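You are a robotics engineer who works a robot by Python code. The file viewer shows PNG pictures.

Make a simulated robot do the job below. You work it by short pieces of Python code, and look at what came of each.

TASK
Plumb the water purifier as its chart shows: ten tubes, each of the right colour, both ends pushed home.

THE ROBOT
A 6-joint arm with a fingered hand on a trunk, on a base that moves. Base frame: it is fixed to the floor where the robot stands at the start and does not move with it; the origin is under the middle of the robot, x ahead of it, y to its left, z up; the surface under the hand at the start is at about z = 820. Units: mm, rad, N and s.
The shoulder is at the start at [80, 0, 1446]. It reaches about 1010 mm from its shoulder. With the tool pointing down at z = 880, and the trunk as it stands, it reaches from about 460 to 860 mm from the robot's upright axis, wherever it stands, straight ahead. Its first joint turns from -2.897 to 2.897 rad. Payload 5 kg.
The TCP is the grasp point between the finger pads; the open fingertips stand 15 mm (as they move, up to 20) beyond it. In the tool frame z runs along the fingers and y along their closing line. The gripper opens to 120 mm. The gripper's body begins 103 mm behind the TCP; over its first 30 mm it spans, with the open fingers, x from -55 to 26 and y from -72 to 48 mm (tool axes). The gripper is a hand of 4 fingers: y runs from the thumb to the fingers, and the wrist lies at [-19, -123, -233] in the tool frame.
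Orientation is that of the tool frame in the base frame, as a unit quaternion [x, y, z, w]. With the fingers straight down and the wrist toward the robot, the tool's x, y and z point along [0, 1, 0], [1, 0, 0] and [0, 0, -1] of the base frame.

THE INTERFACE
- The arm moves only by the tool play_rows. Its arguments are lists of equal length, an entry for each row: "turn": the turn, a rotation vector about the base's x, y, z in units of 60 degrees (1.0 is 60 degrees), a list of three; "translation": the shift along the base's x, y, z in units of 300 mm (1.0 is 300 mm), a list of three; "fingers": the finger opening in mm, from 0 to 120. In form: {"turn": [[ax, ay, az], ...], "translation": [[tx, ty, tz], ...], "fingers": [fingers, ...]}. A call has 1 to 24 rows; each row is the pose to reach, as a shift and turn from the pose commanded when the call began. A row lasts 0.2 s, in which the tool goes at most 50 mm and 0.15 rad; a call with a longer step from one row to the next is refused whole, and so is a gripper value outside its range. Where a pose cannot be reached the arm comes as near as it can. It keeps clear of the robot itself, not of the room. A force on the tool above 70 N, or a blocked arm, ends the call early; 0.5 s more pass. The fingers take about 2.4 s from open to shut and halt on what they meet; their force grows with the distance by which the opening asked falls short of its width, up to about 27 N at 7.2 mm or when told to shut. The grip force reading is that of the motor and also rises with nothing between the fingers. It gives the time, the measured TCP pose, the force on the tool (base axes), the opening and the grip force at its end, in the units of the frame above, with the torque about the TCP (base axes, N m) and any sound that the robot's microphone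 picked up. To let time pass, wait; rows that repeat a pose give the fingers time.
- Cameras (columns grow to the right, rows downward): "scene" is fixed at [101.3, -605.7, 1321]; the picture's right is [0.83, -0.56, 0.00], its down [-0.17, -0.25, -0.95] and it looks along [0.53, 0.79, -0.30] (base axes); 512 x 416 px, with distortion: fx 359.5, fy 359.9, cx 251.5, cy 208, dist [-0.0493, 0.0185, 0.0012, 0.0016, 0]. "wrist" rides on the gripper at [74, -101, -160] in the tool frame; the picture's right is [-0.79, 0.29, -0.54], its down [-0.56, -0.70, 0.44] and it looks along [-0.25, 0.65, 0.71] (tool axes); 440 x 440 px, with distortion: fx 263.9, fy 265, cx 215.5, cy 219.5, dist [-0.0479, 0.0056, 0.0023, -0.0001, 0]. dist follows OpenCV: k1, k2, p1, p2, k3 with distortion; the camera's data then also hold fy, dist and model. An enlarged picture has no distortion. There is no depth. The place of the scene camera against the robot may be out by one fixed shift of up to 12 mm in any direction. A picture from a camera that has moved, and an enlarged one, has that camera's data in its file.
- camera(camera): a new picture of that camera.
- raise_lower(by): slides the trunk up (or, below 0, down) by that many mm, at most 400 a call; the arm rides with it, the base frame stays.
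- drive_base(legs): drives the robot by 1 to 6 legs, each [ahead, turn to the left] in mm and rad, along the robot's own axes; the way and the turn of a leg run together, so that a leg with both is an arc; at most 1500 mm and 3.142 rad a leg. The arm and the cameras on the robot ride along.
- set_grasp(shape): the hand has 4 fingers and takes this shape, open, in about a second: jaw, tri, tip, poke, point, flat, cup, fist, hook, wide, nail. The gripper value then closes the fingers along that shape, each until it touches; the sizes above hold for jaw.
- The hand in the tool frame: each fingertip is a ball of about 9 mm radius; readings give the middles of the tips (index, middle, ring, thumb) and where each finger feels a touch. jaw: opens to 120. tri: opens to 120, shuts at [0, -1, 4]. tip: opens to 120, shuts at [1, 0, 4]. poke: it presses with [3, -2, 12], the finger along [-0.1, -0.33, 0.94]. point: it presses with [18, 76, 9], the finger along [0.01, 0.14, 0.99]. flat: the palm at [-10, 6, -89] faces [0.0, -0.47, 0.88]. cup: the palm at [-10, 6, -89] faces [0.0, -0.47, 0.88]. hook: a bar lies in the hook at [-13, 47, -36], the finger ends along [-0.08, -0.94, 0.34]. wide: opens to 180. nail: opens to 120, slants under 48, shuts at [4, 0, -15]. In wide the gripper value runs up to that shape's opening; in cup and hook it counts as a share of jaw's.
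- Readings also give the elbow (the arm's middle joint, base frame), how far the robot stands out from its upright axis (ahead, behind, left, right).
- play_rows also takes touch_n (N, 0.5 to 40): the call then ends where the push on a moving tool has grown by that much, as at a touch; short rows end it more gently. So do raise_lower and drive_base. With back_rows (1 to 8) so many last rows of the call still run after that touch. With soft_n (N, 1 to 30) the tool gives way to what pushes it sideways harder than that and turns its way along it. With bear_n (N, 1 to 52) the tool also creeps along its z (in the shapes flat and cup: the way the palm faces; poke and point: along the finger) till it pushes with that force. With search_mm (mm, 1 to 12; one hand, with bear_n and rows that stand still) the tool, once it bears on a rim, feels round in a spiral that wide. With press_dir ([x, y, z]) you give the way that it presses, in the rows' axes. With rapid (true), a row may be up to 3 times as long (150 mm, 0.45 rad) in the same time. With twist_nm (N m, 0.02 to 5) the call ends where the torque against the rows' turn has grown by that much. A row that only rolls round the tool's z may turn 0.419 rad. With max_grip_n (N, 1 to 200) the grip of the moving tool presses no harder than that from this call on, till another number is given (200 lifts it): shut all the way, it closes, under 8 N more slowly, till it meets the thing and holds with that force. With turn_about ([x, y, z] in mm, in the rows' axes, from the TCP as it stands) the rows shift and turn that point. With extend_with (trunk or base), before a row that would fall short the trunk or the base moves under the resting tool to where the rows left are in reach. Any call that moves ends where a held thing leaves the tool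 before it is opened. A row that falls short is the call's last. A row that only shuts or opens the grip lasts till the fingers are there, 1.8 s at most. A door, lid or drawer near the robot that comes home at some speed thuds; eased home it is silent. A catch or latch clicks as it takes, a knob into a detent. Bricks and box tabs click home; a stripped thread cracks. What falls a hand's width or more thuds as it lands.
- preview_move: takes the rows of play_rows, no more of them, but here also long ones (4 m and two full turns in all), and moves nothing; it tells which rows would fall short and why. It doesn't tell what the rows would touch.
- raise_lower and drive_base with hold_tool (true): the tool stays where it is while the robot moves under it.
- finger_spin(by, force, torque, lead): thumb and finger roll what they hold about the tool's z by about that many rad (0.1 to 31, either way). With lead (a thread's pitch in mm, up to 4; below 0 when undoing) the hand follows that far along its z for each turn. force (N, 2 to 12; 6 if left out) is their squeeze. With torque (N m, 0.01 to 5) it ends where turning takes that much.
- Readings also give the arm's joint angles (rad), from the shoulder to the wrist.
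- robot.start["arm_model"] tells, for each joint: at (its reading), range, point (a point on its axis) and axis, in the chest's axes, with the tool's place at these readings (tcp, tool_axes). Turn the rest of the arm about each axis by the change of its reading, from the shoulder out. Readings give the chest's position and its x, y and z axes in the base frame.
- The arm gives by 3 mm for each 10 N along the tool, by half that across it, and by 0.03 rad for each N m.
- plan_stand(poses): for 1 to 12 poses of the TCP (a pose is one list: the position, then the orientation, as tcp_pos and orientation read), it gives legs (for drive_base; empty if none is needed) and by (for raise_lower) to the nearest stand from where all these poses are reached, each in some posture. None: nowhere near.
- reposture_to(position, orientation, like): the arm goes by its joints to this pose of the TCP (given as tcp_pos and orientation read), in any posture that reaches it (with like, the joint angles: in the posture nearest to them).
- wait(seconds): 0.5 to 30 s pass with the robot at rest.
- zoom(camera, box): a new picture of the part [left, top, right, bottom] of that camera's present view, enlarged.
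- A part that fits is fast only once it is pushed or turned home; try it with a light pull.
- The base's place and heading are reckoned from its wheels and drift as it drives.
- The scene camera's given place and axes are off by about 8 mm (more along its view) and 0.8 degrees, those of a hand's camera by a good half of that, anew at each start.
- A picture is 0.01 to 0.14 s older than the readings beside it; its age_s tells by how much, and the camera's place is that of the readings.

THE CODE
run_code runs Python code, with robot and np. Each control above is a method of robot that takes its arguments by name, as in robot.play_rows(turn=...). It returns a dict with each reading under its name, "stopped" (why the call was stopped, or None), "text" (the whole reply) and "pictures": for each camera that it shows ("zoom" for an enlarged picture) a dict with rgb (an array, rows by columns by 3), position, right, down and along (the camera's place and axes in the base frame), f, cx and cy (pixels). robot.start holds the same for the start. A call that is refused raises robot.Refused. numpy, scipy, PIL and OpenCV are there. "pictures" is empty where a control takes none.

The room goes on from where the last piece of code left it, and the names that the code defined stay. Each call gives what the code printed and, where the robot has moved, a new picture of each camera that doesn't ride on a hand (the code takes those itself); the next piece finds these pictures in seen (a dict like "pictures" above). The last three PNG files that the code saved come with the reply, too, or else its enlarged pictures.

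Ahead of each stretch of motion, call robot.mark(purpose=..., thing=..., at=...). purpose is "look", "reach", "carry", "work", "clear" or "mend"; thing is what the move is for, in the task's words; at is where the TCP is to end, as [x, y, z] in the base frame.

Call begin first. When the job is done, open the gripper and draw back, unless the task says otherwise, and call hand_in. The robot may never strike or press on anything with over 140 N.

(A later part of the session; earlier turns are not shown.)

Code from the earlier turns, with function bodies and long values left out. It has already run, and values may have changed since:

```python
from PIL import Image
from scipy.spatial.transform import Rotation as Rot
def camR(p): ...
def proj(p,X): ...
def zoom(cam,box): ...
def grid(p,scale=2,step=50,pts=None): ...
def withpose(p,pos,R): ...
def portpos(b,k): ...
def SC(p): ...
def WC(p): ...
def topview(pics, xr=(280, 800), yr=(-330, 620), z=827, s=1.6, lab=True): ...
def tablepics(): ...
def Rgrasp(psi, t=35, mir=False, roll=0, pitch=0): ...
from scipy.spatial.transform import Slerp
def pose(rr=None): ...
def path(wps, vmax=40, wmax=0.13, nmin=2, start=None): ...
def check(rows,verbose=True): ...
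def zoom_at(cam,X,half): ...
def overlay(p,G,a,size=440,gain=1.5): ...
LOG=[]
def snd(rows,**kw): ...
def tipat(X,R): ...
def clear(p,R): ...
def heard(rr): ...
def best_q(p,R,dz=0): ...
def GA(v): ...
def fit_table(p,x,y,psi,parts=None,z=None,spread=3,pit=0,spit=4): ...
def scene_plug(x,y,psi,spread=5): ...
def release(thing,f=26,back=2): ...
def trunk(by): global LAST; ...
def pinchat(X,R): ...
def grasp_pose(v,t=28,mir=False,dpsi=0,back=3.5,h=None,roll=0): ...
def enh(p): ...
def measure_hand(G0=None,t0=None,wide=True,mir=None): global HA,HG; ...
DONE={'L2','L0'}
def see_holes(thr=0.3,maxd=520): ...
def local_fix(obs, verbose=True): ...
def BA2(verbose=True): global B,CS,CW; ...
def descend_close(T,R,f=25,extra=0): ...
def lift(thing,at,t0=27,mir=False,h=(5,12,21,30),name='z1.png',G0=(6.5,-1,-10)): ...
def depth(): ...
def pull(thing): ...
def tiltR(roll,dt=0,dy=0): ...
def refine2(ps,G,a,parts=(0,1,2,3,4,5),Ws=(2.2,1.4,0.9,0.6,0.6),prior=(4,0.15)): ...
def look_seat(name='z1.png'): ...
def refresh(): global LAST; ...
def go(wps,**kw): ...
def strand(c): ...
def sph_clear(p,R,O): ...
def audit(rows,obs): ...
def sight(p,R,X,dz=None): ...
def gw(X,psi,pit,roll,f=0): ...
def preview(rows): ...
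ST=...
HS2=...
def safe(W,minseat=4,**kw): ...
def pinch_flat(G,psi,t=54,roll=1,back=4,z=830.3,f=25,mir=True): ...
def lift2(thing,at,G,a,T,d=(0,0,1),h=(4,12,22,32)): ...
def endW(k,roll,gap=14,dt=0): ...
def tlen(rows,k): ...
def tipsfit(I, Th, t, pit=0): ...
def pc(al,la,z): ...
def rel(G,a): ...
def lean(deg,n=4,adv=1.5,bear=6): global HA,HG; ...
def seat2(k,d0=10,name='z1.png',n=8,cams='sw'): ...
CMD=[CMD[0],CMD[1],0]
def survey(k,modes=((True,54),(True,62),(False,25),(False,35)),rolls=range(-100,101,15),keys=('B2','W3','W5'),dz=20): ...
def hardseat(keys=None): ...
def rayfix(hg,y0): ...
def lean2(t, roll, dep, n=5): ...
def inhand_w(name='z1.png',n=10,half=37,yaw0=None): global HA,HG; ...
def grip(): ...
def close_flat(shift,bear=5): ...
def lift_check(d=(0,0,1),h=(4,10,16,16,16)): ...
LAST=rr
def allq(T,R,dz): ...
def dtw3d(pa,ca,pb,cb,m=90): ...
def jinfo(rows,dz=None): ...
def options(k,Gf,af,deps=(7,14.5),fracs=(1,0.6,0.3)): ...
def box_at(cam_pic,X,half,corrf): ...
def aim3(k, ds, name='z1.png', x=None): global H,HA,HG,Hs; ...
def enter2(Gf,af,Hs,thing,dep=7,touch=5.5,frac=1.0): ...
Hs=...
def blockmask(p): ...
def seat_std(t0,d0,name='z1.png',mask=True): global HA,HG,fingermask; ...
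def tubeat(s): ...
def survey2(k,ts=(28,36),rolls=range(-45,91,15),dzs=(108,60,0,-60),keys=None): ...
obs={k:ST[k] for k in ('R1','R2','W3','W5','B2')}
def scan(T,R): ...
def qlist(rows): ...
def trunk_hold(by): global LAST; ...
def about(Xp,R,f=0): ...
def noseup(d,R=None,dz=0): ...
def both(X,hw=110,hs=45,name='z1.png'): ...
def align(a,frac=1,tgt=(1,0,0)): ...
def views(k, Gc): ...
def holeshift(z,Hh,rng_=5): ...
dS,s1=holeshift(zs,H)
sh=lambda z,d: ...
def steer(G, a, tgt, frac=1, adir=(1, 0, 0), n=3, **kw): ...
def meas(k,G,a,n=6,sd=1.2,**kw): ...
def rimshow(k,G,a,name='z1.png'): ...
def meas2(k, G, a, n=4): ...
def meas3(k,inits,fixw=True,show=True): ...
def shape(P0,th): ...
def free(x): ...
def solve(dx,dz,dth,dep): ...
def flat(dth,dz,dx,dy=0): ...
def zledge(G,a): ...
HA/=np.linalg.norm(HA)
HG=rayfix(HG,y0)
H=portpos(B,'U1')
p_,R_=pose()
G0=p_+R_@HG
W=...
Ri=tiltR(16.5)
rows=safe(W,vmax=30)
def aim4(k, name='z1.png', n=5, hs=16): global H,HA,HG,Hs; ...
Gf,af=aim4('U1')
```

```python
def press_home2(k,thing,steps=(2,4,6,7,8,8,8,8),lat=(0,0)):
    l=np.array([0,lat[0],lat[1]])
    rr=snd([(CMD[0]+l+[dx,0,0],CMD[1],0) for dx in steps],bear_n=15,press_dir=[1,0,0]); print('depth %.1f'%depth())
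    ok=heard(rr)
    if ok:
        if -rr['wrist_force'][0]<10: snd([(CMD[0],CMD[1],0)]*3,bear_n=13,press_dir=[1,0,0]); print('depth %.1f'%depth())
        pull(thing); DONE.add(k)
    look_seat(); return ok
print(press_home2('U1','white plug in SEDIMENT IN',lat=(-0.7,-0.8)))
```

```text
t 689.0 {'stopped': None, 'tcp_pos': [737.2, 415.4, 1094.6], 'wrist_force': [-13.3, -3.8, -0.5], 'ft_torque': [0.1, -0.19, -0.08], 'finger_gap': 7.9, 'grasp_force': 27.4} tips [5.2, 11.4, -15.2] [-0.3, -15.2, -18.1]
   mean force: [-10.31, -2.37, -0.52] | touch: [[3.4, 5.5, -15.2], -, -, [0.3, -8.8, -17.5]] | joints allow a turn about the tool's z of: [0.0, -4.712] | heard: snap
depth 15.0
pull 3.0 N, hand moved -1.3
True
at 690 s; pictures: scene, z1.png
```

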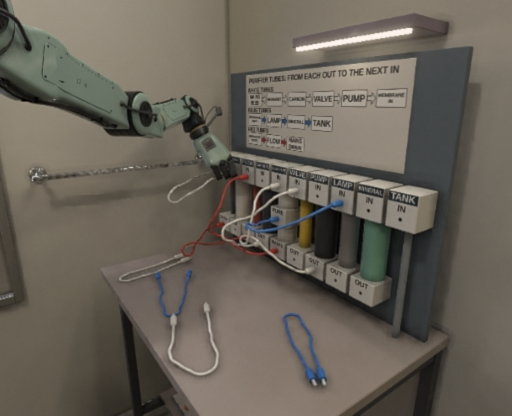

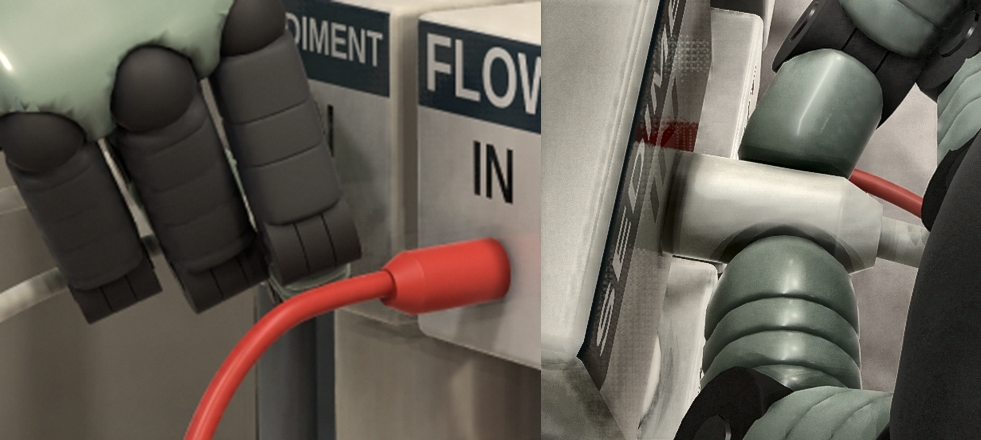

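```python
TP=tablepics(); topview(TP).save('z1.png')
zs=SC(zoom('scene',[150,140,370,319])); grid(zs,2,pts=np.vstack([proj(zs,ST[k][::4,:3]) for k in ('B2','W3','W5','R2','R1')])).save('z2.png')
ST.pop('W2u',None)
survey2('L5',ts=(28,36),rolls=range(-75,61,15),dzs=(0,-60))
```

```text
L5 28 -30 [ 59.   9. 330.] seat 1(6) B2 7(14) W3 -3(15) W5 -19(28) R2 -42(17) [(-60, 0.37, 0.29)]
L5 28 -15 [ 70.   9. 302.] seat 11(6) B2 -5(15) W3 1(15) W5 -17(13) R2 -7(17) [(0, 0.48, 0.39), (-60, 0.38, 0.3)]
L5 28 0 [ 80.   9. 344.] seat 15(5) B2 -21(15) W3 -28(15) W5 -29(15) [(0, 0.5, 0.42), (-60, 0.38, 0.3)]
L5 28 15 [ 71.   9. 395.] seat -8(18) B2 -15(15) W3 -23(15) W5 -26(15) [(0, 0.52, 0.45), (-60, 0.38, 0.31)]
L5 28 30 [ 62.  10. 452.] seat -5(3) B2 -2(15) W3 3(16) W5 -7(3) [(0, 0.55, 0.49), (-60, 0.4, 0.33)]
L5 28 45 [ 55.  10. 509.] seat -1(26) B2 14(15) W5 -10(26) [(0, 0.6, 0.54), (-60, 0.44, 0.37)]
L5 28 60 [ 43.  10. 555.] seat 3(4) B2 -17(16) W5 -3(4) [(0, 0.65, 0.59), (-60, 0.5, 0.44)]
L5 36 -45 [ 49.  10. 325.] seat 8(6) W3 -33(15) W5 -11(22) R2 -32(17) [(-60, 0.39, 0.34)]
L5 36 -30 [ 59.  10. 339.] seat 4(6) B2 12(14) W3 -21(15) W5 -12(29) R2 -22(17) [(0, 0.49, 0.43), (-60, 0.45, 0.38)]
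L5 36 -15 [ 69.   9. 366.] seat 11(6) B2 4(15) W3 -8(15) W5 -11(15) R2 6(17) [(0, 0.56, 0.48), (-60, 0.47, 0.39)]
L5 36 0 [ 73.   9. 344.] seat 15(5) B2 -17(15) W3 -24(16) W5 -24(15) [(0, 0.59, 0.51), (-60, 0.47, 0.4)]
L5 36 15 [ 64.   9. 391.] seat 4(3) B2 -27(15) W3 -20(16) W5 -30(15) [(0, 0.62, 0.55), (-60, 0.48, 0.41)]
L5 36 30 [ 57.  10. 442.] seat -2(3) B2 -21(15) W3 2(18) W5 -7(3) [(0, 0.66, 0.59), (-60, 0.5, 0.44)]
L5 36 45 [ 50.  10. 495.] seat 6(26) B2 -6(15) W5 -7(26) [(0, 0.7, 0.65), (-60, 0.54, 0.48)]
L5 36 60 [ 42.  10. 547.] seat 12(4) B2 -12(16) W5 1(4) [(0, 0.76, 0.71), (-60, 0.6, 0.54)]
at 690 s; pictures: z1.png, z2.png
```

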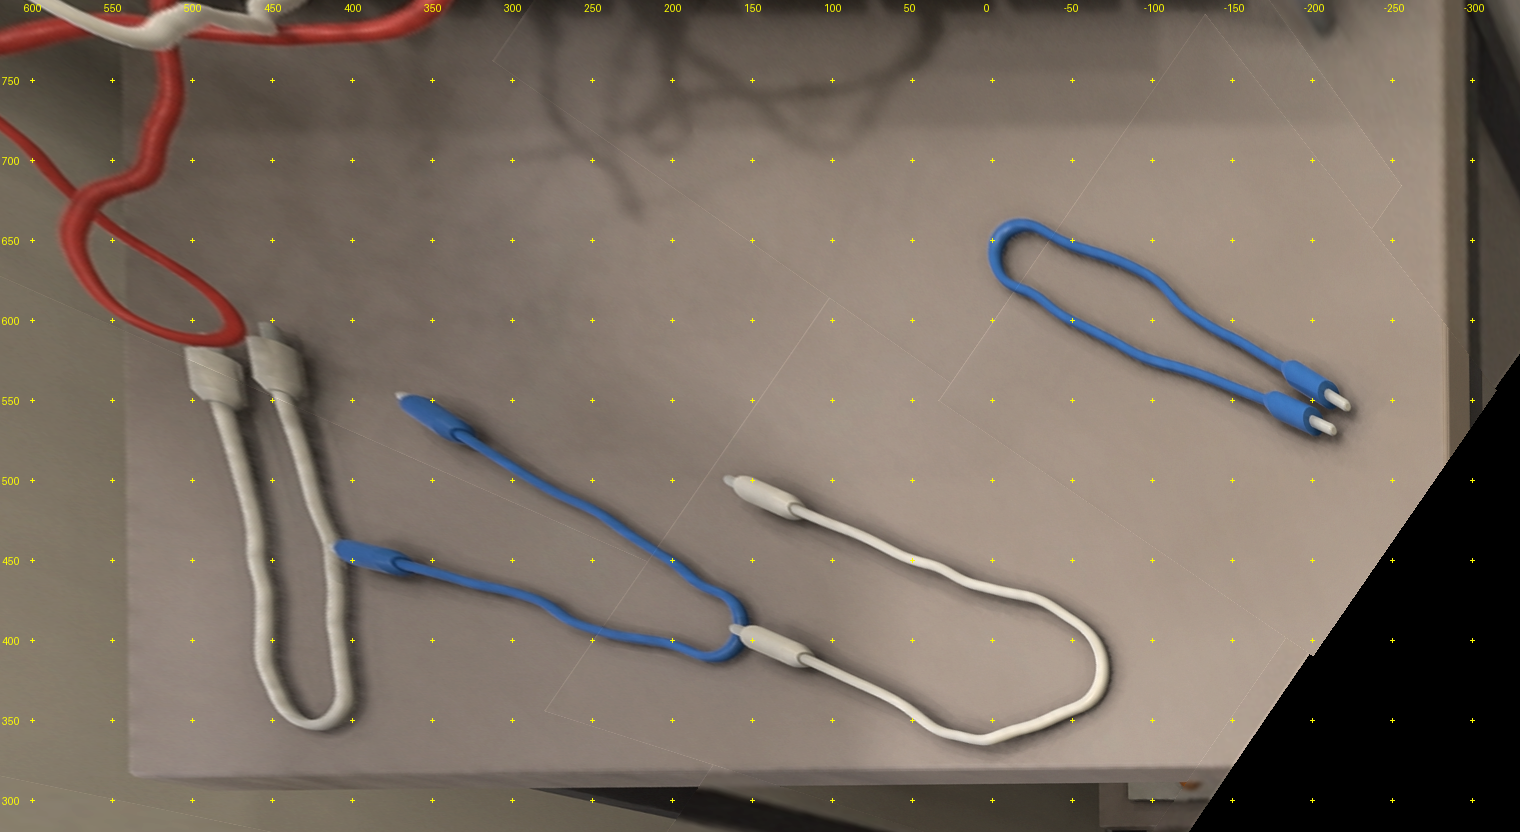

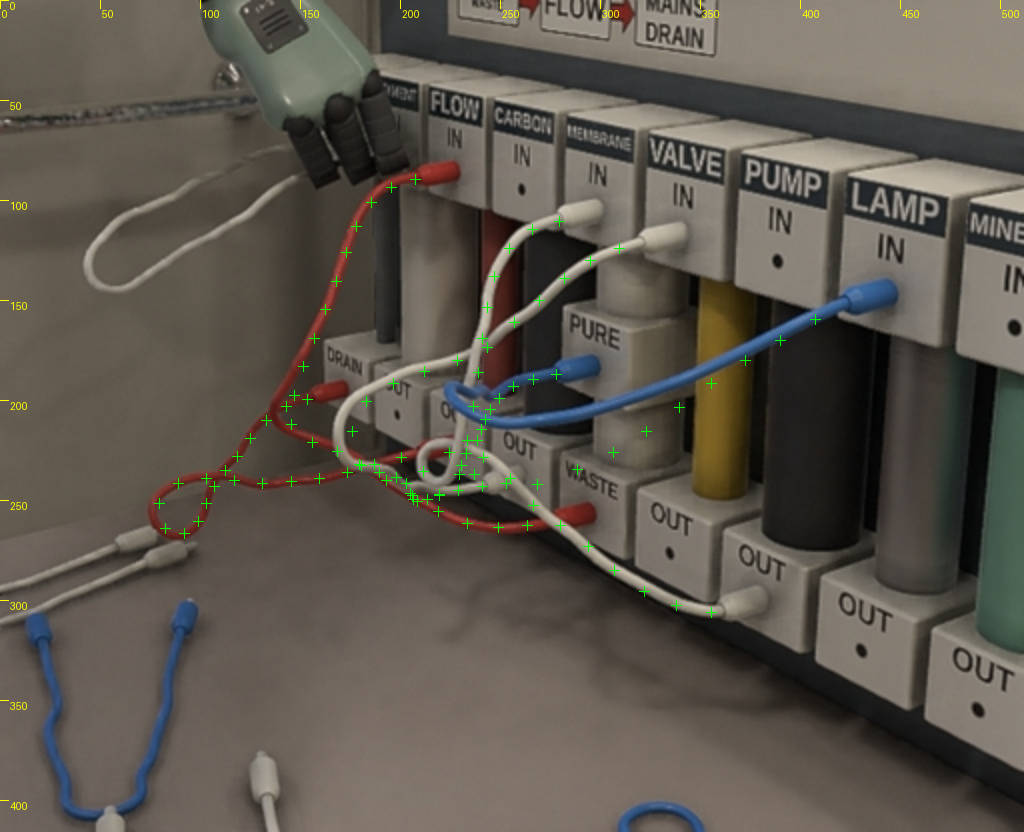

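```python
v,sc,zp=scene_plug(492,142,65); vW4=v
overlay(zp,*GA(v)).save('z1.png')
wc=WC(robot.camera(camera='wrist')['pictures']['wrist']); grid(dict(rgb=enh(wc)),2).save('z2.png')
for t in (26,32):
    T,R=grasp_pose(v,t=t,back=2); print(t,T,[(dz,best_q(T,R,dz)) for dz in (0,60)],best_q(T+[0,0,60],R,0),np.round(clear(T,R)))
```

```text
scene plug [486.54 133.46  66.22   2.67] score 0.82
26 [487.17 134.88 814.29] [(0, ([-0.3, -0.3, 1.9, -0.17, -0.84, 0.93], 0.67)), (60, ([-0.3, -0.28, 1.7, -0.21, -0.67, 0.98], 0.87))] ([-0.3, -0.3, 2.07, -0.15, -1.02, 0.9], 0.49) [  2. 207. 501.]
32 [487.81 136.35 814.75] [(0, ([-0.24, -0.33, 1.88, -0.05, -0.73, 0.87], 0.69)), (60, ([-0.24, -0.29, 1.67, -0.06, -0.55, 0.88], 0.86))] ([-0.24, -0.33, 2.06, -0.04, -0.9, 0.86], 0.51) [ -3. 209. 518.]
at 690 s; pictures: z1.png, z2.png
```

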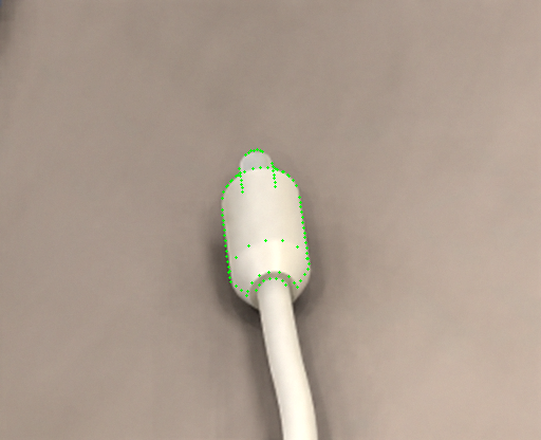

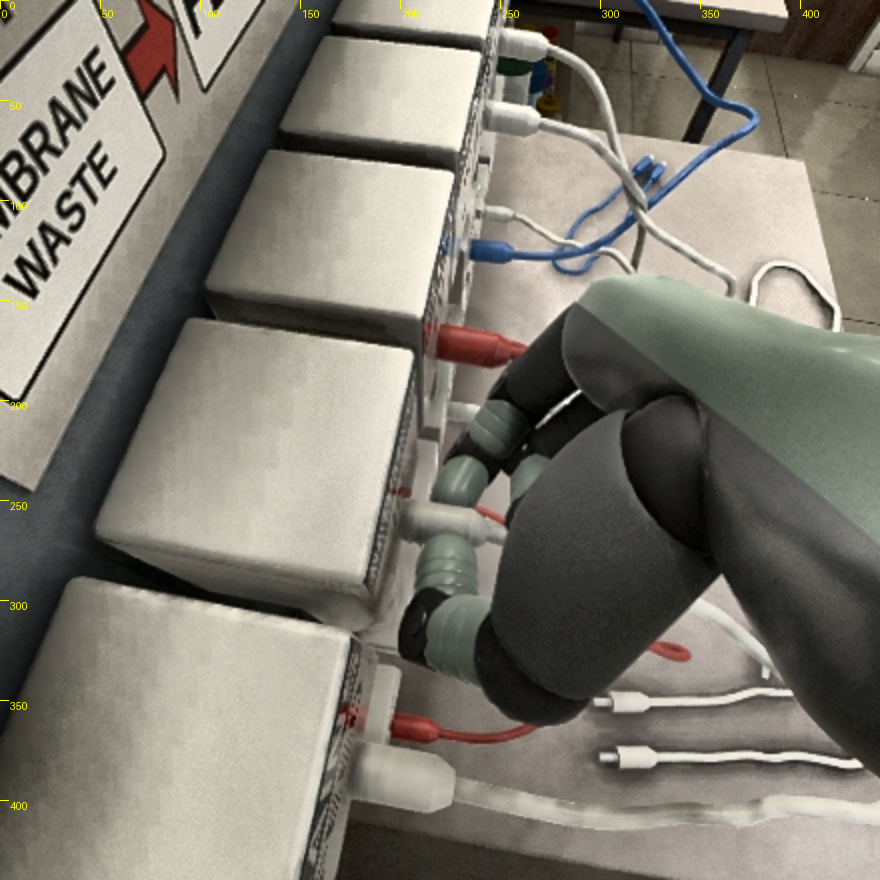

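```python
W2loop=np.array([[721,490,1110],[680,492,1100],[630,490,1078],[580,485,1062],[540,470,1045],[535,445,1035],[570,425,1040],[620,418,1062],[680,414,1095],[721,413,1110]]); ST['W2']=strand(W2loop)
obs={k:ST[k] for k in ST}; obs['seat']=hardseat()
Tg,Rg=grasp_pose(vW4,t=28,back=2); Tp=Tg+[0,0,42]
p_,R_=pose()
Ra=Rgrasp(4,36,False,17); Rb=Rgrasp(15,44,False,14); Rc_=Rgrasp(45,38,False,5)
W=[(p_-26*R_[:,2]+[-6,0,0],R_,26),(np.array([660,385,1135.]),Ra,26),(np.array([575,320,1100.]),Rb,26),(np.array([495,205,975.]),Rc_,26),(Tp,Rg,26)]
rows=path(W); qlist(rows); audit(rows[2:],obs); check(rows); preview(rows)
```

```text
[ 728.  414. 1097.] [-0.75  1.11  0.64 -0.58 -1.77  2.58] 0.24
[ 725.  413. 1104.] [-0.75  1.09  0.68 -0.59 -1.8   2.56] 0.21
[ 718.  411. 1113.] [-0.76  1.07  0.77 -0.6  -1.85  2.53] 0.16
[ 694.  401. 1127.] [-0.78  0.91  1.11 -0.65 -1.92  2.38] 0.08
[ 655.  382. 1135.] [-0.81  0.74  1.45 -0.72 -1.96  2.24] 0.04
[ 623.  361. 1127.] [-0.83  0.61  1.65 -0.76 -1.96  2.17] 0.04
[ 593.  337. 1112.] [-0.85  0.47  1.82 -0.79 -1.93  2.12] 0.08
[ 569.  313. 1095.] [-0.86  0.34  1.96 -0.79 -1.88  2.07] 0.13
[ 547.  289. 1074.] [-0.84  0.22  2.07 -0.75 -1.81  1.97] 0.2
[ 526.  264. 1049.] [-0.81  0.09  2.16 -0.69 -1.72  1.88] 0.29
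[ 509.  240. 1020.] [-0.76 -0.04  2.21 -0.62 -1.6   1.79] 0.35
[498. 216. 990.] [-0.69 -0.15  2.23 -0.54 -1.45  1.68] 0.34
[493. 194. 960.] [-0.59 -0.22  2.21 -0.45 -1.3   1.53] 0.35
[490. 174. 927.] [-0.49 -0.28  2.17 -0.36 -1.16  1.35] 0.4
[488. 154. 893.] [-0.38 -0.31  2.1  -0.24 -1.03  1.13] 0.46
[487. 141. 869.] [-0.31 -0.31  2.05 -0.16 -0.95  0.97] 0.52
[487. 135. 856.] [-0.27 -0.31  2.02 -0.12 -0.92  0.89] 0.55
audit (mm,row,part) {'B2': (63, 12, 4), 'W3': (40, 9, 2), 'W5': (80, 11, 3), 'R1': (205, 0, 11), 'R2': (24, 0, 2), 'W2': (18, 0, 1), 'seat': (15, 0, 1)} forearm low 975
rows 17 ik True joint margin 0.04 max dq 0.34 q [-0.27 -0.31  2.02 -0.12 -0.92  0.89] clear table/board/wall [42. 11. 77.]
preview: would fall short: row 15, 16, 17 (row 15: the arm would meet the robot's body; short by 15.0 mm and 0.052 rad; the last pose is in reach with the trunk moved by -100.0 mm; with extend_with the robot looks for a place from which the rows are in reach)
fingertips at the last pose, as now bent (base fr
at 690 s; pictures: scene
```

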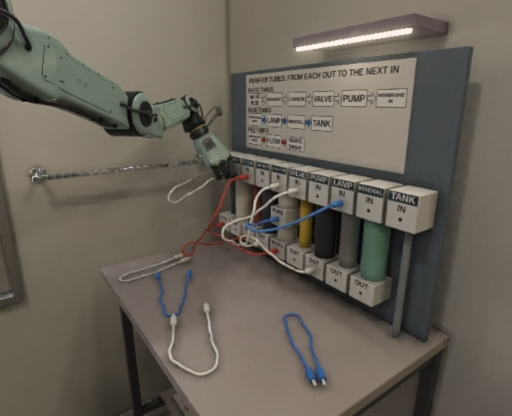

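```python
def pv(rows):
    idx=np.unique(np.linspace(0,len(rows)-1,min(24,len(rows))).round().astype(int)); rs=[rows[i] for i in idx]
    r=robot.preview_move(turn=[(Rot.from_matrix(R@CMD[1].T).as_rotvec()/np.radians(60)).tolist() for p,R,f in rs],translation=[((p-CMD[0])/300).tolist() for p,R,f in rs],fingers=[float(f) for p,R,f in rs])
    return r['text'].split('\n')[0][:200]
for t in (22,28):
  Tg,Rg=grasp_pose(vW4,t=t,back=2)
  for up_ in (60,100,140):
    W2_=W[:3]+[(np.array([505,205,1000.+up_*0.4]),Rc_,26),(Tg+[0,0,up_+40],Rg,26),(Tg+[0,0,up_],Rg,26)]
    print(t,up_,best_q(Tg,Rg,-up_),pv(path(W2_)))
```

```text
22 60 ([-0.34, -0.28, 2.08, -0.22, -1.09, 0.91], 0.49) every row is in reach
22 100 ([-0.34, -0.26, 2.18, -0.21, -1.21, 0.88], 0.38) every row is in reach
22 140 ([-0.34, -0.23, 2.28, -0.2, -1.34, 0.85], 0.29) every row is in reach
28 60 ([-0.28, -0.31, 2.07, -0.12, -0.98, 0.89], 0.5) would fall short: row 17, 18 (row 17: the arm would meet the robot's body; short by 26.0 mm and 0.0 rad; the last pose is in reach with the trunk moved by -50.0 mm; with extend_with the robot looks fo
28 100 ([-0.28, -0.3, 2.18, -0.11, -1.1, 0.87], 0.39) every row is in reach
28 140 ([-0.28, -0.27, 2.28, -0.1, -1.23, 0.85], 0.29) every row is in reach
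at 690 s; pictures: scene
```

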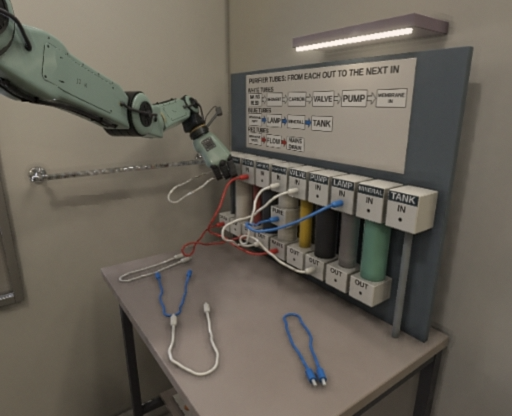

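```python
Tg,Rg=grasp_pose(vW4,t=29,back=2)
W=[(p_-26*R_[:,2]+[-6,0,0],R_,26),(np.array([660,385,1132.]),Rgrasp(4,38,False,17),26),(np.array([575,320,1100.]),Rb,26),(np.array([503,205,1020.]),Rc_,26),(Tg+[0,0,150],Rg,26)]
print(pv(path(W+[(Tg+[0,0,110],Rg,26)])))
release('white plug in SEDIMENT IN')
rows=path(W); check(rows); audit(rows[2:],obs); print(pv(rows))
robot.mark(purpose='reach',thing='white tube for VALVE OUT to PUMP IN: first plug',at=Tg.tolist())
rr=go(W)
wA=WC(robot.camera(camera='wrist')['pictures']['wrist']); zsB=SC(zoom('scene',[190,160,360,298]))
trunk(-110)
zw=WC(zoom_at('wrist',GA(vW4)[0],40)); v2,sc=fit_table(zw,*vW4[:3],spread=3); print(v2,sc,vW4)
overlay(zw,*GA(v2)).save('z1.png'); grid(dict(rgb=enh(wA)),2).save('z2.png'); grid(zsB,2).save('z3.png')
```

```text
every row is in reach
rows 15 ik True joint margin 0.06 max dq 0.35 q [-0.27 -0.27  2.3  -0.08 -1.24  0.85] clear table/board/wall [149.  13.  79.]
audit (mm,row,part) {'B2': (34, 12, 3), 'W3': (42, 8, 2), 'W5': (92, 10, 2), 'R1': (220, 4, 5), 'R2': (39, 0, 2), 'W2': (48, 0, 1), 'seat': (55, 0, 0)} forearm low 1008
every row is in reach
rows 15 ik True joint margin 0.06 max dq 0.35 q [-0.27 -0.27  2.3  -0.08 -1.24  0.85] clear table/board/wall [149.  13.  79.]
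t 694.6 {'stopped': None, 'tcp_pos': [485.4, 136.7, 963.8], 'wrist_force': [-0.5, 0.0, 0.2], 'ft_torque': [0.04, 0.01, -0.01], 'finger_gap': 26.2, 'grasp_force': 0.0} tips [4.0, 22.4, -14.0] [2.5, -23.5, -17.6]
   joints allow a turn about the tool's z of: [0.873, 0.0]
settled by [2.36 0.71 1.31]
t 696.4 {'stopped': None, 'tcp_pos': [486.3, 135.6, 855.7], 'wrist_force': [0.2, -0.3, -0.9], 'ft_torque': [0.0, 0.02, 0.01], 'finger_gap': 26.2, 'grasp_force': 0.1} tips [4.0, 22.4, -14.0] [2.5, -23.5, -17.6]
[488.47 135.17  66.54   0.02] 0.7240418744208736 [486.54 133.46  66.22   2.67]
at 696 s; pictures: scene, z1.png, z2.png, z3.png
```

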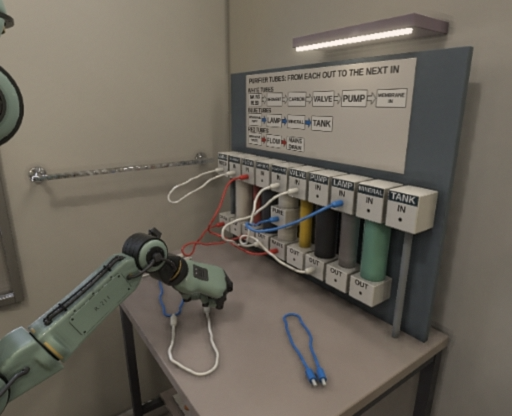

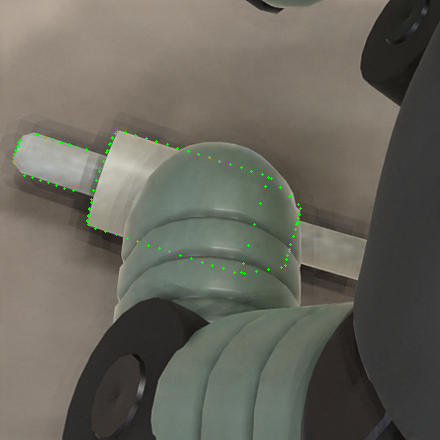

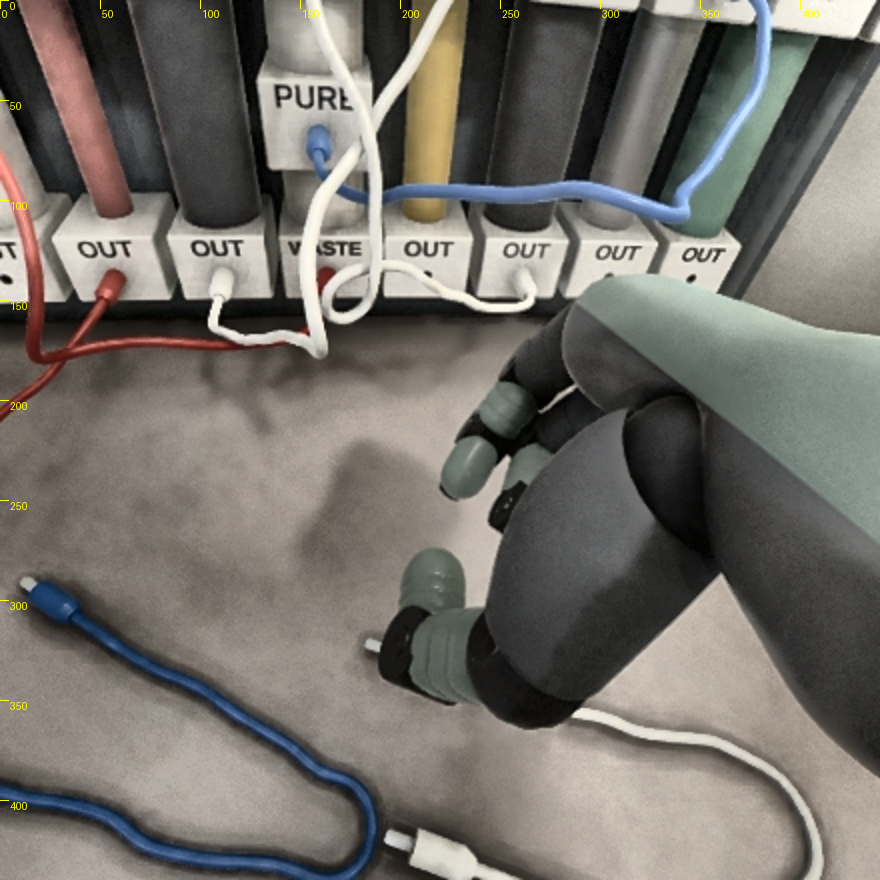

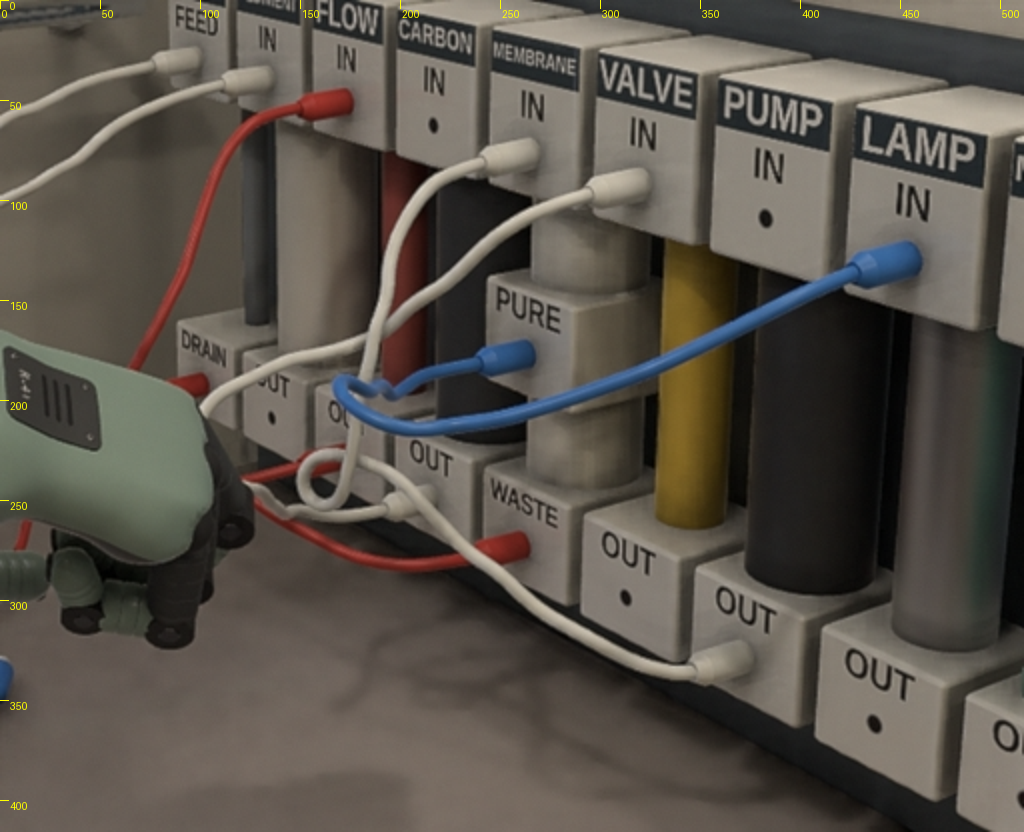

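```python
w5=dtw3d(zsB,[(346,336),(325,333),(300,322),(272,305),(250,286),(228,267),(210,250),(195,238),(178,230),(162,228),(151,237),(153,249),(163,252),(172,243),(177,222),(183,190),(190,160),(195,130),(205,106),(220,90),(241,82)],wA,[(264,149),(258,154),(246,154),(233,149),(222,145),(210,137),(198,133),(187,134),(176,136),(167,143),(163,152),(166,159),(175,160),(183,152),(187,135),(188,110),(187,85),(184,60),(176,38),(165,15),(159,0)]); print(w5[::6].round())
b2=dtw3d(zsB,[(239,182),(220,186),(203,192),(194,198),(187,193),(178,194),(171,191),(170,198),(180,207),(200,213),(230,211),(270,203),(310,189),(350,172),(390,152)],wA,[(160,80),(165,89),(178,97),(192,98),(215,95),(255,97),(290,94),(315,100),(340,108),(343,95),(355,76),(372,52),(381,30),(381,10),(376,0)]); print(b2[::6].round())
ST['W5']=strand(np.vstack([w5[::3],[[721,182,1110]]])); ST['B2']=strand(np.vstack([b2[::3],[[721,-49,1110]]]))
Image.fromarray(np.hstack([np.array(grid(zsB,1,0,np.vstack([proj(zsB,ST[k][::3,:3]) for k in ('W5','B2','W3')])).resize((541,440))),np.array(grid(dict(rgb=enh(wA)),1,0,np.vstack([proj(wA,ST[k][::3,:3]) for k in ('W5','B2','W3')])))])).resize((1471,660)).save('z1.png')
```

```text
length 414, miss max 21.0
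[[ 722.   32.  909.]
 [ 705.   46.  915.]
 [ 682.   56.  930.]
 [ 669.   75.  942.]
 [ 660.   97.  955.]
 [ 650.  116.  970.]
 [ 639.  136.  985.]
 [ 639.  157.  985.]
 [ 625.  174.  983.]
 [ 619.  169.  970.]
 [ 627.  156.  979.]
 [ 631.  152. 1000.]
 [ 635.  152. 1019.]
 [ 640.  153. 1036.]
 [ 645.  154. 1052.]
 [ 652.  159. 1066.]
 [ 660.  165. 1077.]
 [ 671.  172. 1088.]
 [ 692.  177. 1097.]]
length 404, miss max 9.6
[[ 717.  180. 1010.]
 [ 697.  176. 1012.]
 [ 679.  170. 1014.]
 [ 661.  158. 1017.]
 [ 647.  139. 1024.]
 [ 634.  121. 1032.]
 [ 621.  107. 1037.]
 [ 609.   98. 1042.]
 [ 597.   90. 1048.]
 [ 588.   76. 1054.]
 [ 578.   68. 1058.]
 [ 566.   66. 1061.]
 [ 559.   54. 1060.]
 [ 566.   43. 1054.]
 [ 579.   34. 1052.]
 [ 594.   25. 1053.]
 [ 607.   16. 1055.]
 [ 618.    5. 1060.]
 [ 629.   -5. 1067.]
 [ 639.  -16. 1074.]
 [ 650.  -25. 1080.]
 [ 663.  -33. 1087.]
 [ 676.  -39. 1093.]
 [ 690.  -42. 1100.]]
at 696 s; pictures: z1.png
```

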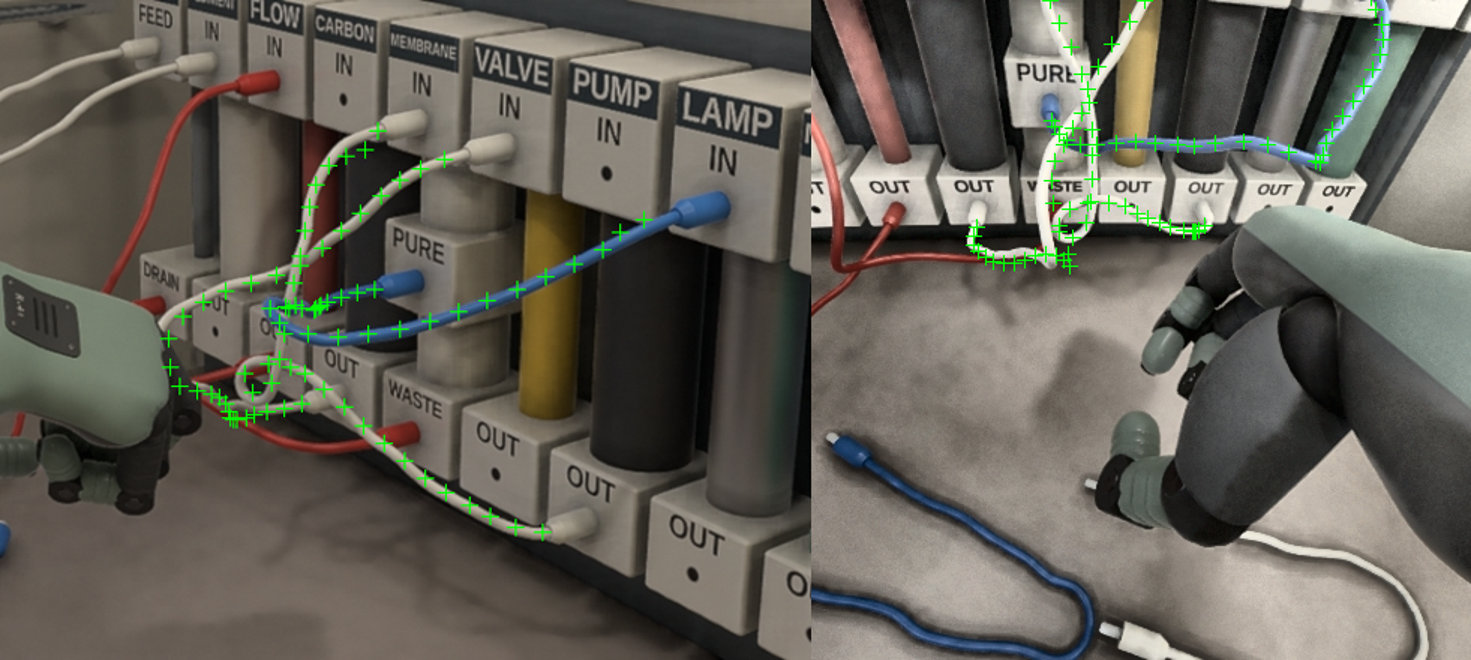

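```python
obs={k:ST[k] for k in ST}; obs['seat']=hardseat(); H=portpos(B,'L5')
def pushdepth(T,R,O,dirn=np.array([1.,0,0]),L=200):
    # how far along dirn the hand would shove the strand's points
    C=T+HS2[:,:3]@R.T; best=np.zeros(len(O))
    v=O[:,None,:3]-C[None]; s=v@dirn; lat=np.linalg.norm(v-s[...,None]*dirn,axis=2); rr_=HS2[None,:,3]+3
    m=lat<rr_; d=np.where(m,np.sqrt(np.maximum(rr_**2-lat**2,0))-s,0); d=np.where(d>0,d,0); i=np.unravel_index(d.argmax(),d.shape)
    return '%.0f(%d)%s'%(d.max(),i[1],O[i[0],:3].round().astype(int).tolist()) if d.max()>0 else '-'
for t in (29,):
  for roll in (-45,-30,-15,0,15,30,45,55,65,75,90):
    R=Rgrasp(0,t,False,roll); T=pinchat(H-[18,0,0],R)
    print(t,roll,np.round(clear(T,R)),'seat %.0f(%d)'%sph_clear(T,R,obs['seat']),[(k,pushdepth(T,R,ST[k])) for k in ('W5','B2','W3','R2')],allq(T,R,-110)[:2],sight(T-[25,0,0],R,H-[11,0,0]))
```

```text
29 -45 [ 50.   9. 314.] seat 2(7) [('W5', '90(30)[620, 166, 971]'), ('B2', '-'), ('W3', '137(30)[571, 168, 987]'), ('R2', '127(18)[610, 317, 955]')] [([-0.54, 0.69, 0.71, -1.48, -1.7, 2.1], 0.31), ([-0.54, 0.69, 0.71, 1.66, 1.7, -1.04], 0.31)] 3(0)
29 -30 [ 59.   8. 331.] seat 0(6) [('W5', '89(14)[619, 171, 971]'), ('B2', '-'), ('W3', '137(14)[571, 168, 987]'), ('R2', '50(17)[615, 320, 988]')] [([-0.52, 0.61, 1.01, -1.27, -1.68, 2.01], 0.33), ([-0.52, 0.61, 1.01, 1.88, 1.68, -1.13], 0.33)] -0(2)
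29 -15 [ 70.   8. 362.] seat 11(6) [('W5', '99(7)[619, 171, 971]'), ('B2', '5(15)[666, 163, 1015]'), ('W3', '131(14)[569, 168, 992]'), ('R2', '11(17)[632, 315, 1029]')] [([-0.47, 0.57, 1.22, -1.04, -1.69, 1.96], 0.32), ([-0.47, 0.57, 1.22, 2.1, 1.69, -1.18], 0.32)] -6(2)
29 0 [ 79.   8. 344.] seat 15(5) [('W5', '101(7)[620, 166, 971]'), ('B2', '30(15)[651, 144, 1022]'), ('W3', '146(7)[571, 168, 987]'), ('R2', '-')] [([-0.41, 0.54, 1.39, -0.79, -1.71, 1.95], 0.3), ([-0.41, 0.54, 1.39, 2.35, 1.71, -1.19], 0.3)] -8(3)
29 15 [ 70.   8. 395.] seat -7(18) [('W5', '89(7)[629, 154, 988]'), ('B2', '56(15)[606, 97, 1043]'), ('W3', '82(15)[573, 175, 1015]'), ('R2', '-')] [([-0.32, 0.52, 1.51, -0.53, -1.72, 1.96], 0.29), ([-0.32, 0.52, 1.51, 2.61, 1.72, -1.18], 0.25)] -10(26)
29 30 [ 61.   9. 450.] seat -5(3) [('W5', '77(6)[645, 124, 978]'), ('B2', '95(15)[567, 66, 1061]'), ('W3', '-'), ('R2', '-')] [([-0.23, 0.49, 1.59, -0.26, -1.72, 2.0], 0.29), ([-0.23, 0.49, 1.59, 2.88, 1.72, -1.14], -0.02)] -14(4)
29 45 [ 54.   9. 507.] seat -1(26) [('W5', '83(6)[647, 120, 974]'), ('B2', '121(15)[559, 54, 1060]'), ('W3', '-'), ('R2', '-')] [([-0.12, 0.46, 1.62, 0.02, -1.68, 2.04], 0.32), ([-0.12, 0.47, 1.62, -3.12, 1.68, -1.1], -0.26)] -8(30)
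29 55 [ 48.   9. 542.] seat 4(26) [('W5', '78(6)[651, 114, 968]'), ('B2', '118(15)[560, 50, 1058]'), ('W3', '-'), ('R2', '-')] [([-0.05, 0.45, 1.62, 0.21, -1.65, 2.06], 0.36), ([-0.05, 0.45, 1.62, -2.93, 1.65, -1.08], -0.07)] -10(30)
29 65 [ 38.   9. 558.] seat 4(4) [('W5', '68(6)[656, 107, 962]'), ('B2', '104(16)[562, 46, 1056]'), ('W3', '-'), ('R2', '-')] [([0.01, 0.43, 1.59, 0.39, -1.6, 2.07], 0.41), ([0.01, 0.43, 1.59, -2.75, 1.6, -1.08], 0.11)] -9(14)
29 75 [ 30.  10. 566.] seat 11(4) [('W5', '86(5)[656, 107, 962]'), ('B2', '68(16)[582, 32, 1052]'), ('W3', '-'), ('R2', '-')] [([0.07, 0.42, 1.55, 0.58, -1.54, 2.06], 0.47), ([0.07, 0.42, 1.55, -2.57, 1.54, -1.08], 0.3)] -12(14)
29 90 [ 19.  10. 574.] seat 11(30) [('W5', '87(5)[657, 104, 959]'), ('B2', '-'), ('W3', '-'), ('R2', '-')] [([0.14, 0.4, 1.45, 0.85, -1.46, 2.02], 0.55), ([0.14, 0.4, 1.45, -2.29, 1.46, -1.13], 0.55)] -44(17)
at 696 s; pictures: none, as the robot has not moved
```

```python
Tg,Rg=grasp_pose(v2,t=29,back=1.8); print(Tg)
rr=descend_close(Tg,Rg,f=26)
print(rr['finger_gap'],rr.get('touch'))
if rr['finger_gap']>6.5:
    rr=snd([(CMD[0],CMD[1],0)]*2,max_grip_n=200)
    lift('white plug to VALVE OUT',H-[18,0,0],t0=29,G0=(6,-2,-12)); grip()
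```

```text
[489.5  137.52 814.5 ]
rows 5 ik True joint margin 0.28 max dq 0.04 q [-0.27 -0.29  2.2  -0.09 -1.11  0.86] clear table/board/wall [ -0. 205. 508.]
Traceback (most recent call last):
  File "code396", line 2, in <module>
    rr=descend_close(Tg,Rg,f=26)
  File "code90", line 4, in descend_close
    rr=go([(T+[0,0,9],R,f),(T+[0,0,0.3-extra],R,f)],vmax=14,quiet=True); brief(rr); LOG.append((dict(rr),None,None))
  File "code143", line 12, in go
    rr=_go(wps,**kw); d=refresh(); e=pose()[0]-CMD[0]
  File "code13", line 56, in go
    if not check(rows,not quiet) and not force: check(rows); raise RuntimeError('path check failed')
                                                             ^^^^^^^^^^^^^^^^^^^^^^^^^^^^^^^^^^^^^^^
RuntimeError: path check failed
at 696 s; pictures: none, as the robot has not moved
```

```python
Tg,Rg=grasp_pose(v2,t=27,back=1.8); print(Tg)
rr=descend_close(Tg,Rg,f=26)
print(rr['finger_gap'],rr.get('touch'))
if rr['finger_gap']>6.5:
    rr=snd([(CMD[0],CMD[1],0)]*2,max_grip_n=200)
    lift('white plug to VALVE OUT',H-[18,0,0],t0=27,G0=(6,-2,-12)); grip()
```

```text
[489.28 137.03 814.36]
settled by [-0.77 -0.06 -1.08]
t 697.7 {'stopped': None, 'tcp_pos': [487.8, 136.6, 815.2], 'wrist_force': [-0.2, 0.0, 2.5], 'ft_torque': [0.01, 0.01, 0.02], 'finger_gap': 26.2, 'grasp_force': 0.0} tips [4.0, 22.4, -14.0] [2.5, -23.5, -17.6]
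   touch: [[-1.6, 15.7, -7.8], -, -, [-3.5, -25.4, -7.2]] | joints allow a turn about the tool's z of: [1.047, 0.0]
t 698.8 {'stopped': None, 'tcp_pos': [487.6, 136.5, 815.1], 'wrist_force': [0.2, -0.5, 2.9], 'ft_torque': [-0.02, -0.03, -0.02], 'finger_gap': 11.4, 'grasp_force': 2.9} tips [5.2, 13.2, -14.5] [2.5, -18.2, -16.9]
   mean force: [-0.33, 0.43, 2.35] | touch: [[0.5, 10.7, -9.9], -, -, [-0.4, -14.4, -10.3]] | joints allow a turn about the tool's z of: [1.047, 0.0]
tips z [830.43 831.28]
11.4 [[0.5, 10.7, -9.9], None, None, [-0.4, -14.4, -10.3]]
t 699.7 {'stopped': None, 'tcp_pos': [487.5, 136.6, 814.7], 'wrist_force': [0.2, 0.5, 2.7], 'ft_torque': [0.0, 0.0, -0.03], 'finger_gap': 7.5, 'grasp_force': 18.5} tips [4.5, 10.1, -14.6] [2.7, -17.3, -17.3]
   mean force: [-0.1, 0.48, 2.31] | touch: [[4.2, 5.8, -14.3], -, -, [2.6, -11.7, -14.7]] | joints allow a turn about the tool's z of: [1.047, 0.0]
t 701.0 {'stopped': None, 'tcp_pos': [487.5, 136.1, 845.5], 'wrist_force': [0.8, -0.9, 0.1], 'ft_torque': [0.01, 0.0, 0.01], 'finger_gap': 6.9, 'grasp_force': 12.1} tips [4.5, 10.1, -14.6] [1.1, -16.5, -16.7]
   touch: [[3.8, 3.3, -14.5], -, -, [2.8, -9.8, -15.2]] | joints allow a turn about the tool's z of: [0.873, 0.0]
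in hand G [  3.3   -1.84 -11.84] t/yaw 25.0/-3.4 inliers 130/135 others [(123, '21.3/-5.8', -11.7), (75, '11.6/-11.8', -10.3)] | tip [495.31 165.01 857.72] axis [0.34 0.94 0.03]
in hand [  3.3  -1.8 -11.8] t 25.0 yaw -3.4 back 1.4 off 3.4
at 701 s; pictures: scene, z1.png
```

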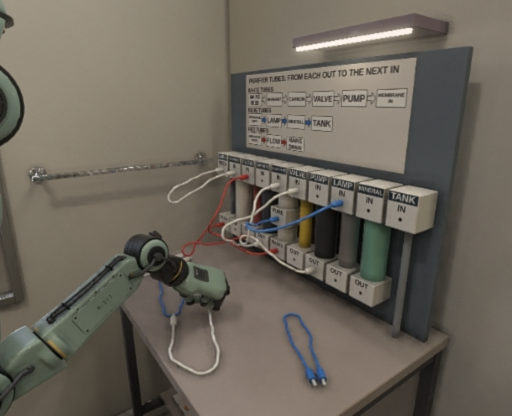

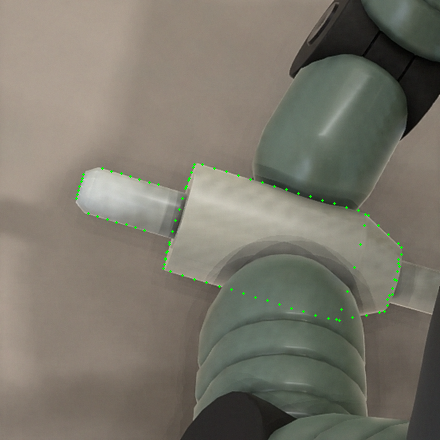

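```python
for i in (139,140,141,142,143,144,145,158,159,160,161,162):
    r=LOG[i][0]; print(i,r['time'],np.round(r['tcp_pos']),r['wrist_force'],r['finger_gap'],r['grasp_force'],r.get('touch'))
rr=snd([(CMD[0],CMD[1],0)]*2,max_grip_n=26)
zw,Gf,af=measure_hand(); grip()
```

```text
139 439.8 [592.  22. 825.] [-0.1, 1.0, 2.3] 4.1 4.9 [[0.5, 4.2, -6.5], None, None, [-0.3, -9.3, -4.7]]
140 440.9 [592.  22. 825.] [0.8, 1.5, 4.3] 0.0 27.4 [[-0.2, 2.5, -8.8], None, None, [0.2, -4.5, -8.2]]
141 442.7 [597.  36. 823.] [0.4, -0.2, 0.0] 27.4 0.0 None
142 444.5 [585.  -2. 825.] [0.1, 0.1, 0.0] 26.8 0.0 None
143 446.1 [586.  -3. 824.] [0.3, 1.1, 2.8] 10.0 4.9 [[6.2, 7.0, -10.9], None, None, [4.4, -9.4, -15.0]]
144 446.9 [586.  -2. 825.] [-1.6, 0.5, 3.8] 5.8 27.2 [[2.1, 4.4, -7.9], None, None, [0.3, -9.1, -8.5]]
145 451.8 [586. -22. 829.] [-0.5, -0.5, 5.7] 6.6 1.8 [[4.7, 5.1, -12.3], None, None, [4.7, -9.7, -14.0]]
158 476.7 [ 746.  178. 1103.] [4.5, 0.8, 0.4] 6.4 27.1 [[1.0, 4.6, -9.9], None, None, [0.8, -8.9, -11.9]]
159 477.4 [ 745.  177. 1104.] [0.8, -0.1, 0.0] 7.9 0.1 [[4.2, 4.8, -13.7], None, None, [3.0, -9.2, -15.9]]
160 485.7 [728. -70. 823.] [0.7, 2.0, 5.7] 12.1 1.2 [[9.2, 7.6, -6.4], None, None, [4.1, -9.1, -15.0]]
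161 486.6 [728. -71. 823.] [0.2, 0.3, 5.7] 8.3 26.9 [[2.9, 5.3, -8.6], None, None, [1.0, -8.9, -10.1]]
162 492.0 [736. 189. 903.] [-1.8, -1.2, -1.2] 4.9 27.3 [[3.5, 4.5, -10.2], None, None, [0.9, -9.1, -12.9]]
t 701.5 {'stopped': None, 'tcp_pos': [486.1, 136.1, 844.0], 'wrist_force': [0.1, -0.5, 0.5], 'ft_torque': [0.05, 0.05, 0.03], 'finger_gap': 6.9, 'grasp_force': 12.0} tips [4.5, 10.1, -14.6] [1.1, -16.5, -16.7]
   mean force: [-0.02, -0.13, -0.21] | touch: [[3.6, 3.8, -14.3], -, -, [2.9, -10.1, -15.2]] | joints allow a turn about the tool's z of: [0.873, 0.0]
in hand G [  5.87  -1.56 -11.18] t/yaw 24.9/-3.5 inliers 127/133 others [(122, '21.0/-6.1', -10.8)] | tip [494.95 165.15 857.5 ] axis [0.34 0.94 0.03]
in hand [  5.9  -1.6 -11.2] t 24.9 yaw -3.5 back 4.0 off 3.0
at 702 s; pictures: scene, 2022_zoom.png
```

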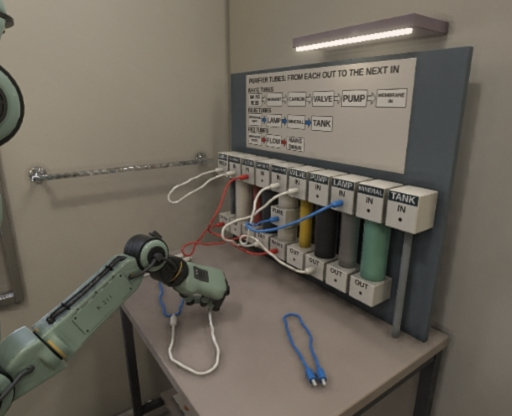

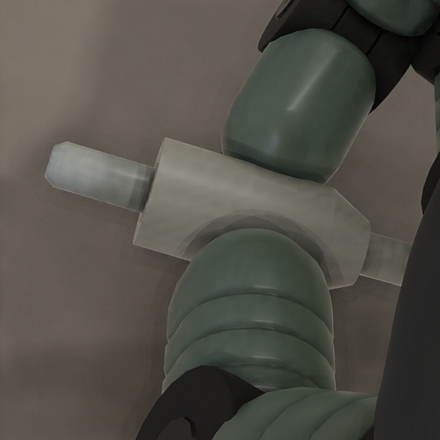

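```python
refresh(); zw,Gf,af=measure_hand(); grip()
A1=gw([515,135,875],45,0,5); A2=gw([560,118,888],12,0,18)
print(sight(A2[0],A2[1],A2[0]+A2[1]@(HG+24*HA)))
Ri=tiltR(82,dt=0)
Wb=[gw([600,108,893],4,0,52),gw([645,105,900],0,0,78),(tipat(H-[24,0,0],Ri),Ri,0)]
rows=path([A1,A2]+Wb+[(tipat(H+[14.5,0,0],Ri),Ri,0)],vmax=30); check(rows); print(jinfo(rows),pv(rows))
for p,R,f in rows: print((p+R@HG).round(),np.round(clear(p,R)),scan(p,R))
```

```text
in hand G [  3.32  -1.84 -11.87] t/yaw 24.9/-3.5 inliers 131/136 others [(125, '21.3/-5.8', -11.7)] | tip [495.05 165.14 857.33] axis [0.34 0.94 0.03]
in hand [  3.3  -1.8 -11.9] t 24.9 yaw -3.5 back 1.4 off 3.4
-3(4)
rows 22 ik True joint margin 0.08 max dq 0.14 q [ 0.12  0.47  1.43  0.72 -1.59  2.02] clear table/board/wall [ 18.   6. 416.]
(np.float64(0.1383644876807416), np.float64(1.282173458328857)) every row is in reach
[488. 137. 859.] [ 34. 204. 496.] {}
[495. 137. 864.] [ 38. 201. 474.] {}
[503. 136. 869.] [ 43. 197. 457.] {}
[512. 135. 874.] [ 47. 194. 440.] {}
[521. 134. 877.] [ 49. 191. 429.] {}
[530. 130. 880.] [ 50. 188. 424.] {}
[539. 126. 883.] [ 51. 186. 420.] {}
[548. 122. 885.] [ 52. 184. 418.] {}
[557. 119. 887.] [ 53. 180. 416.] {}
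[566. 116. 889.] [ 51. 173. 434.] {'W3': '29(7)'}
[574. 114. 890.] [ 48. 162. 460.] {}
[581. 111. 891.] [ 45. 151. 487.] {'B2': '22(15)'}
[590. 110. 892.] [ 42. 140. 514.] {'B2': '9(16)'}
[599. 108. 893.] [ 38. 130. 539.] {'B2': '-2(16)'}
[608. 107. 894.] [ 31. 121. 555.] {'B2': '-3(16)'}
[619. 106. 896.] [ 25. 111. 561.] {'B2': '-8(18)'}
[632. 105. 898.] [ 21. 102. 567.] {'B2': '4(18)', 'W5': '19(5)'}
[649. 105. 901.] [ 18.  90. 572.] {'B2': '18(16)', 'W5': '4(5)'}
[677. 105. 907.] [ 23.  63. 574.] {'B2': '7(16)', 'W5': '2(6)'}
[708. 105. 909.] [ 24.  34. 575.] {'B2': '-1(16)', 'W5': '15(6)'}
[727. 105. 909.] [ 24.  15. 575.] {'B2': '-7(17)', 'W5': '13(30)', 'seat': '14(30)'}
[737. 105. 909.] [ 24.   6. 575.] {'B2': '-12(17)', 'W5': '7(30)', 'seat': '6(30)'}
at 702 s; pictures: scene, 2026_zoom.png
```

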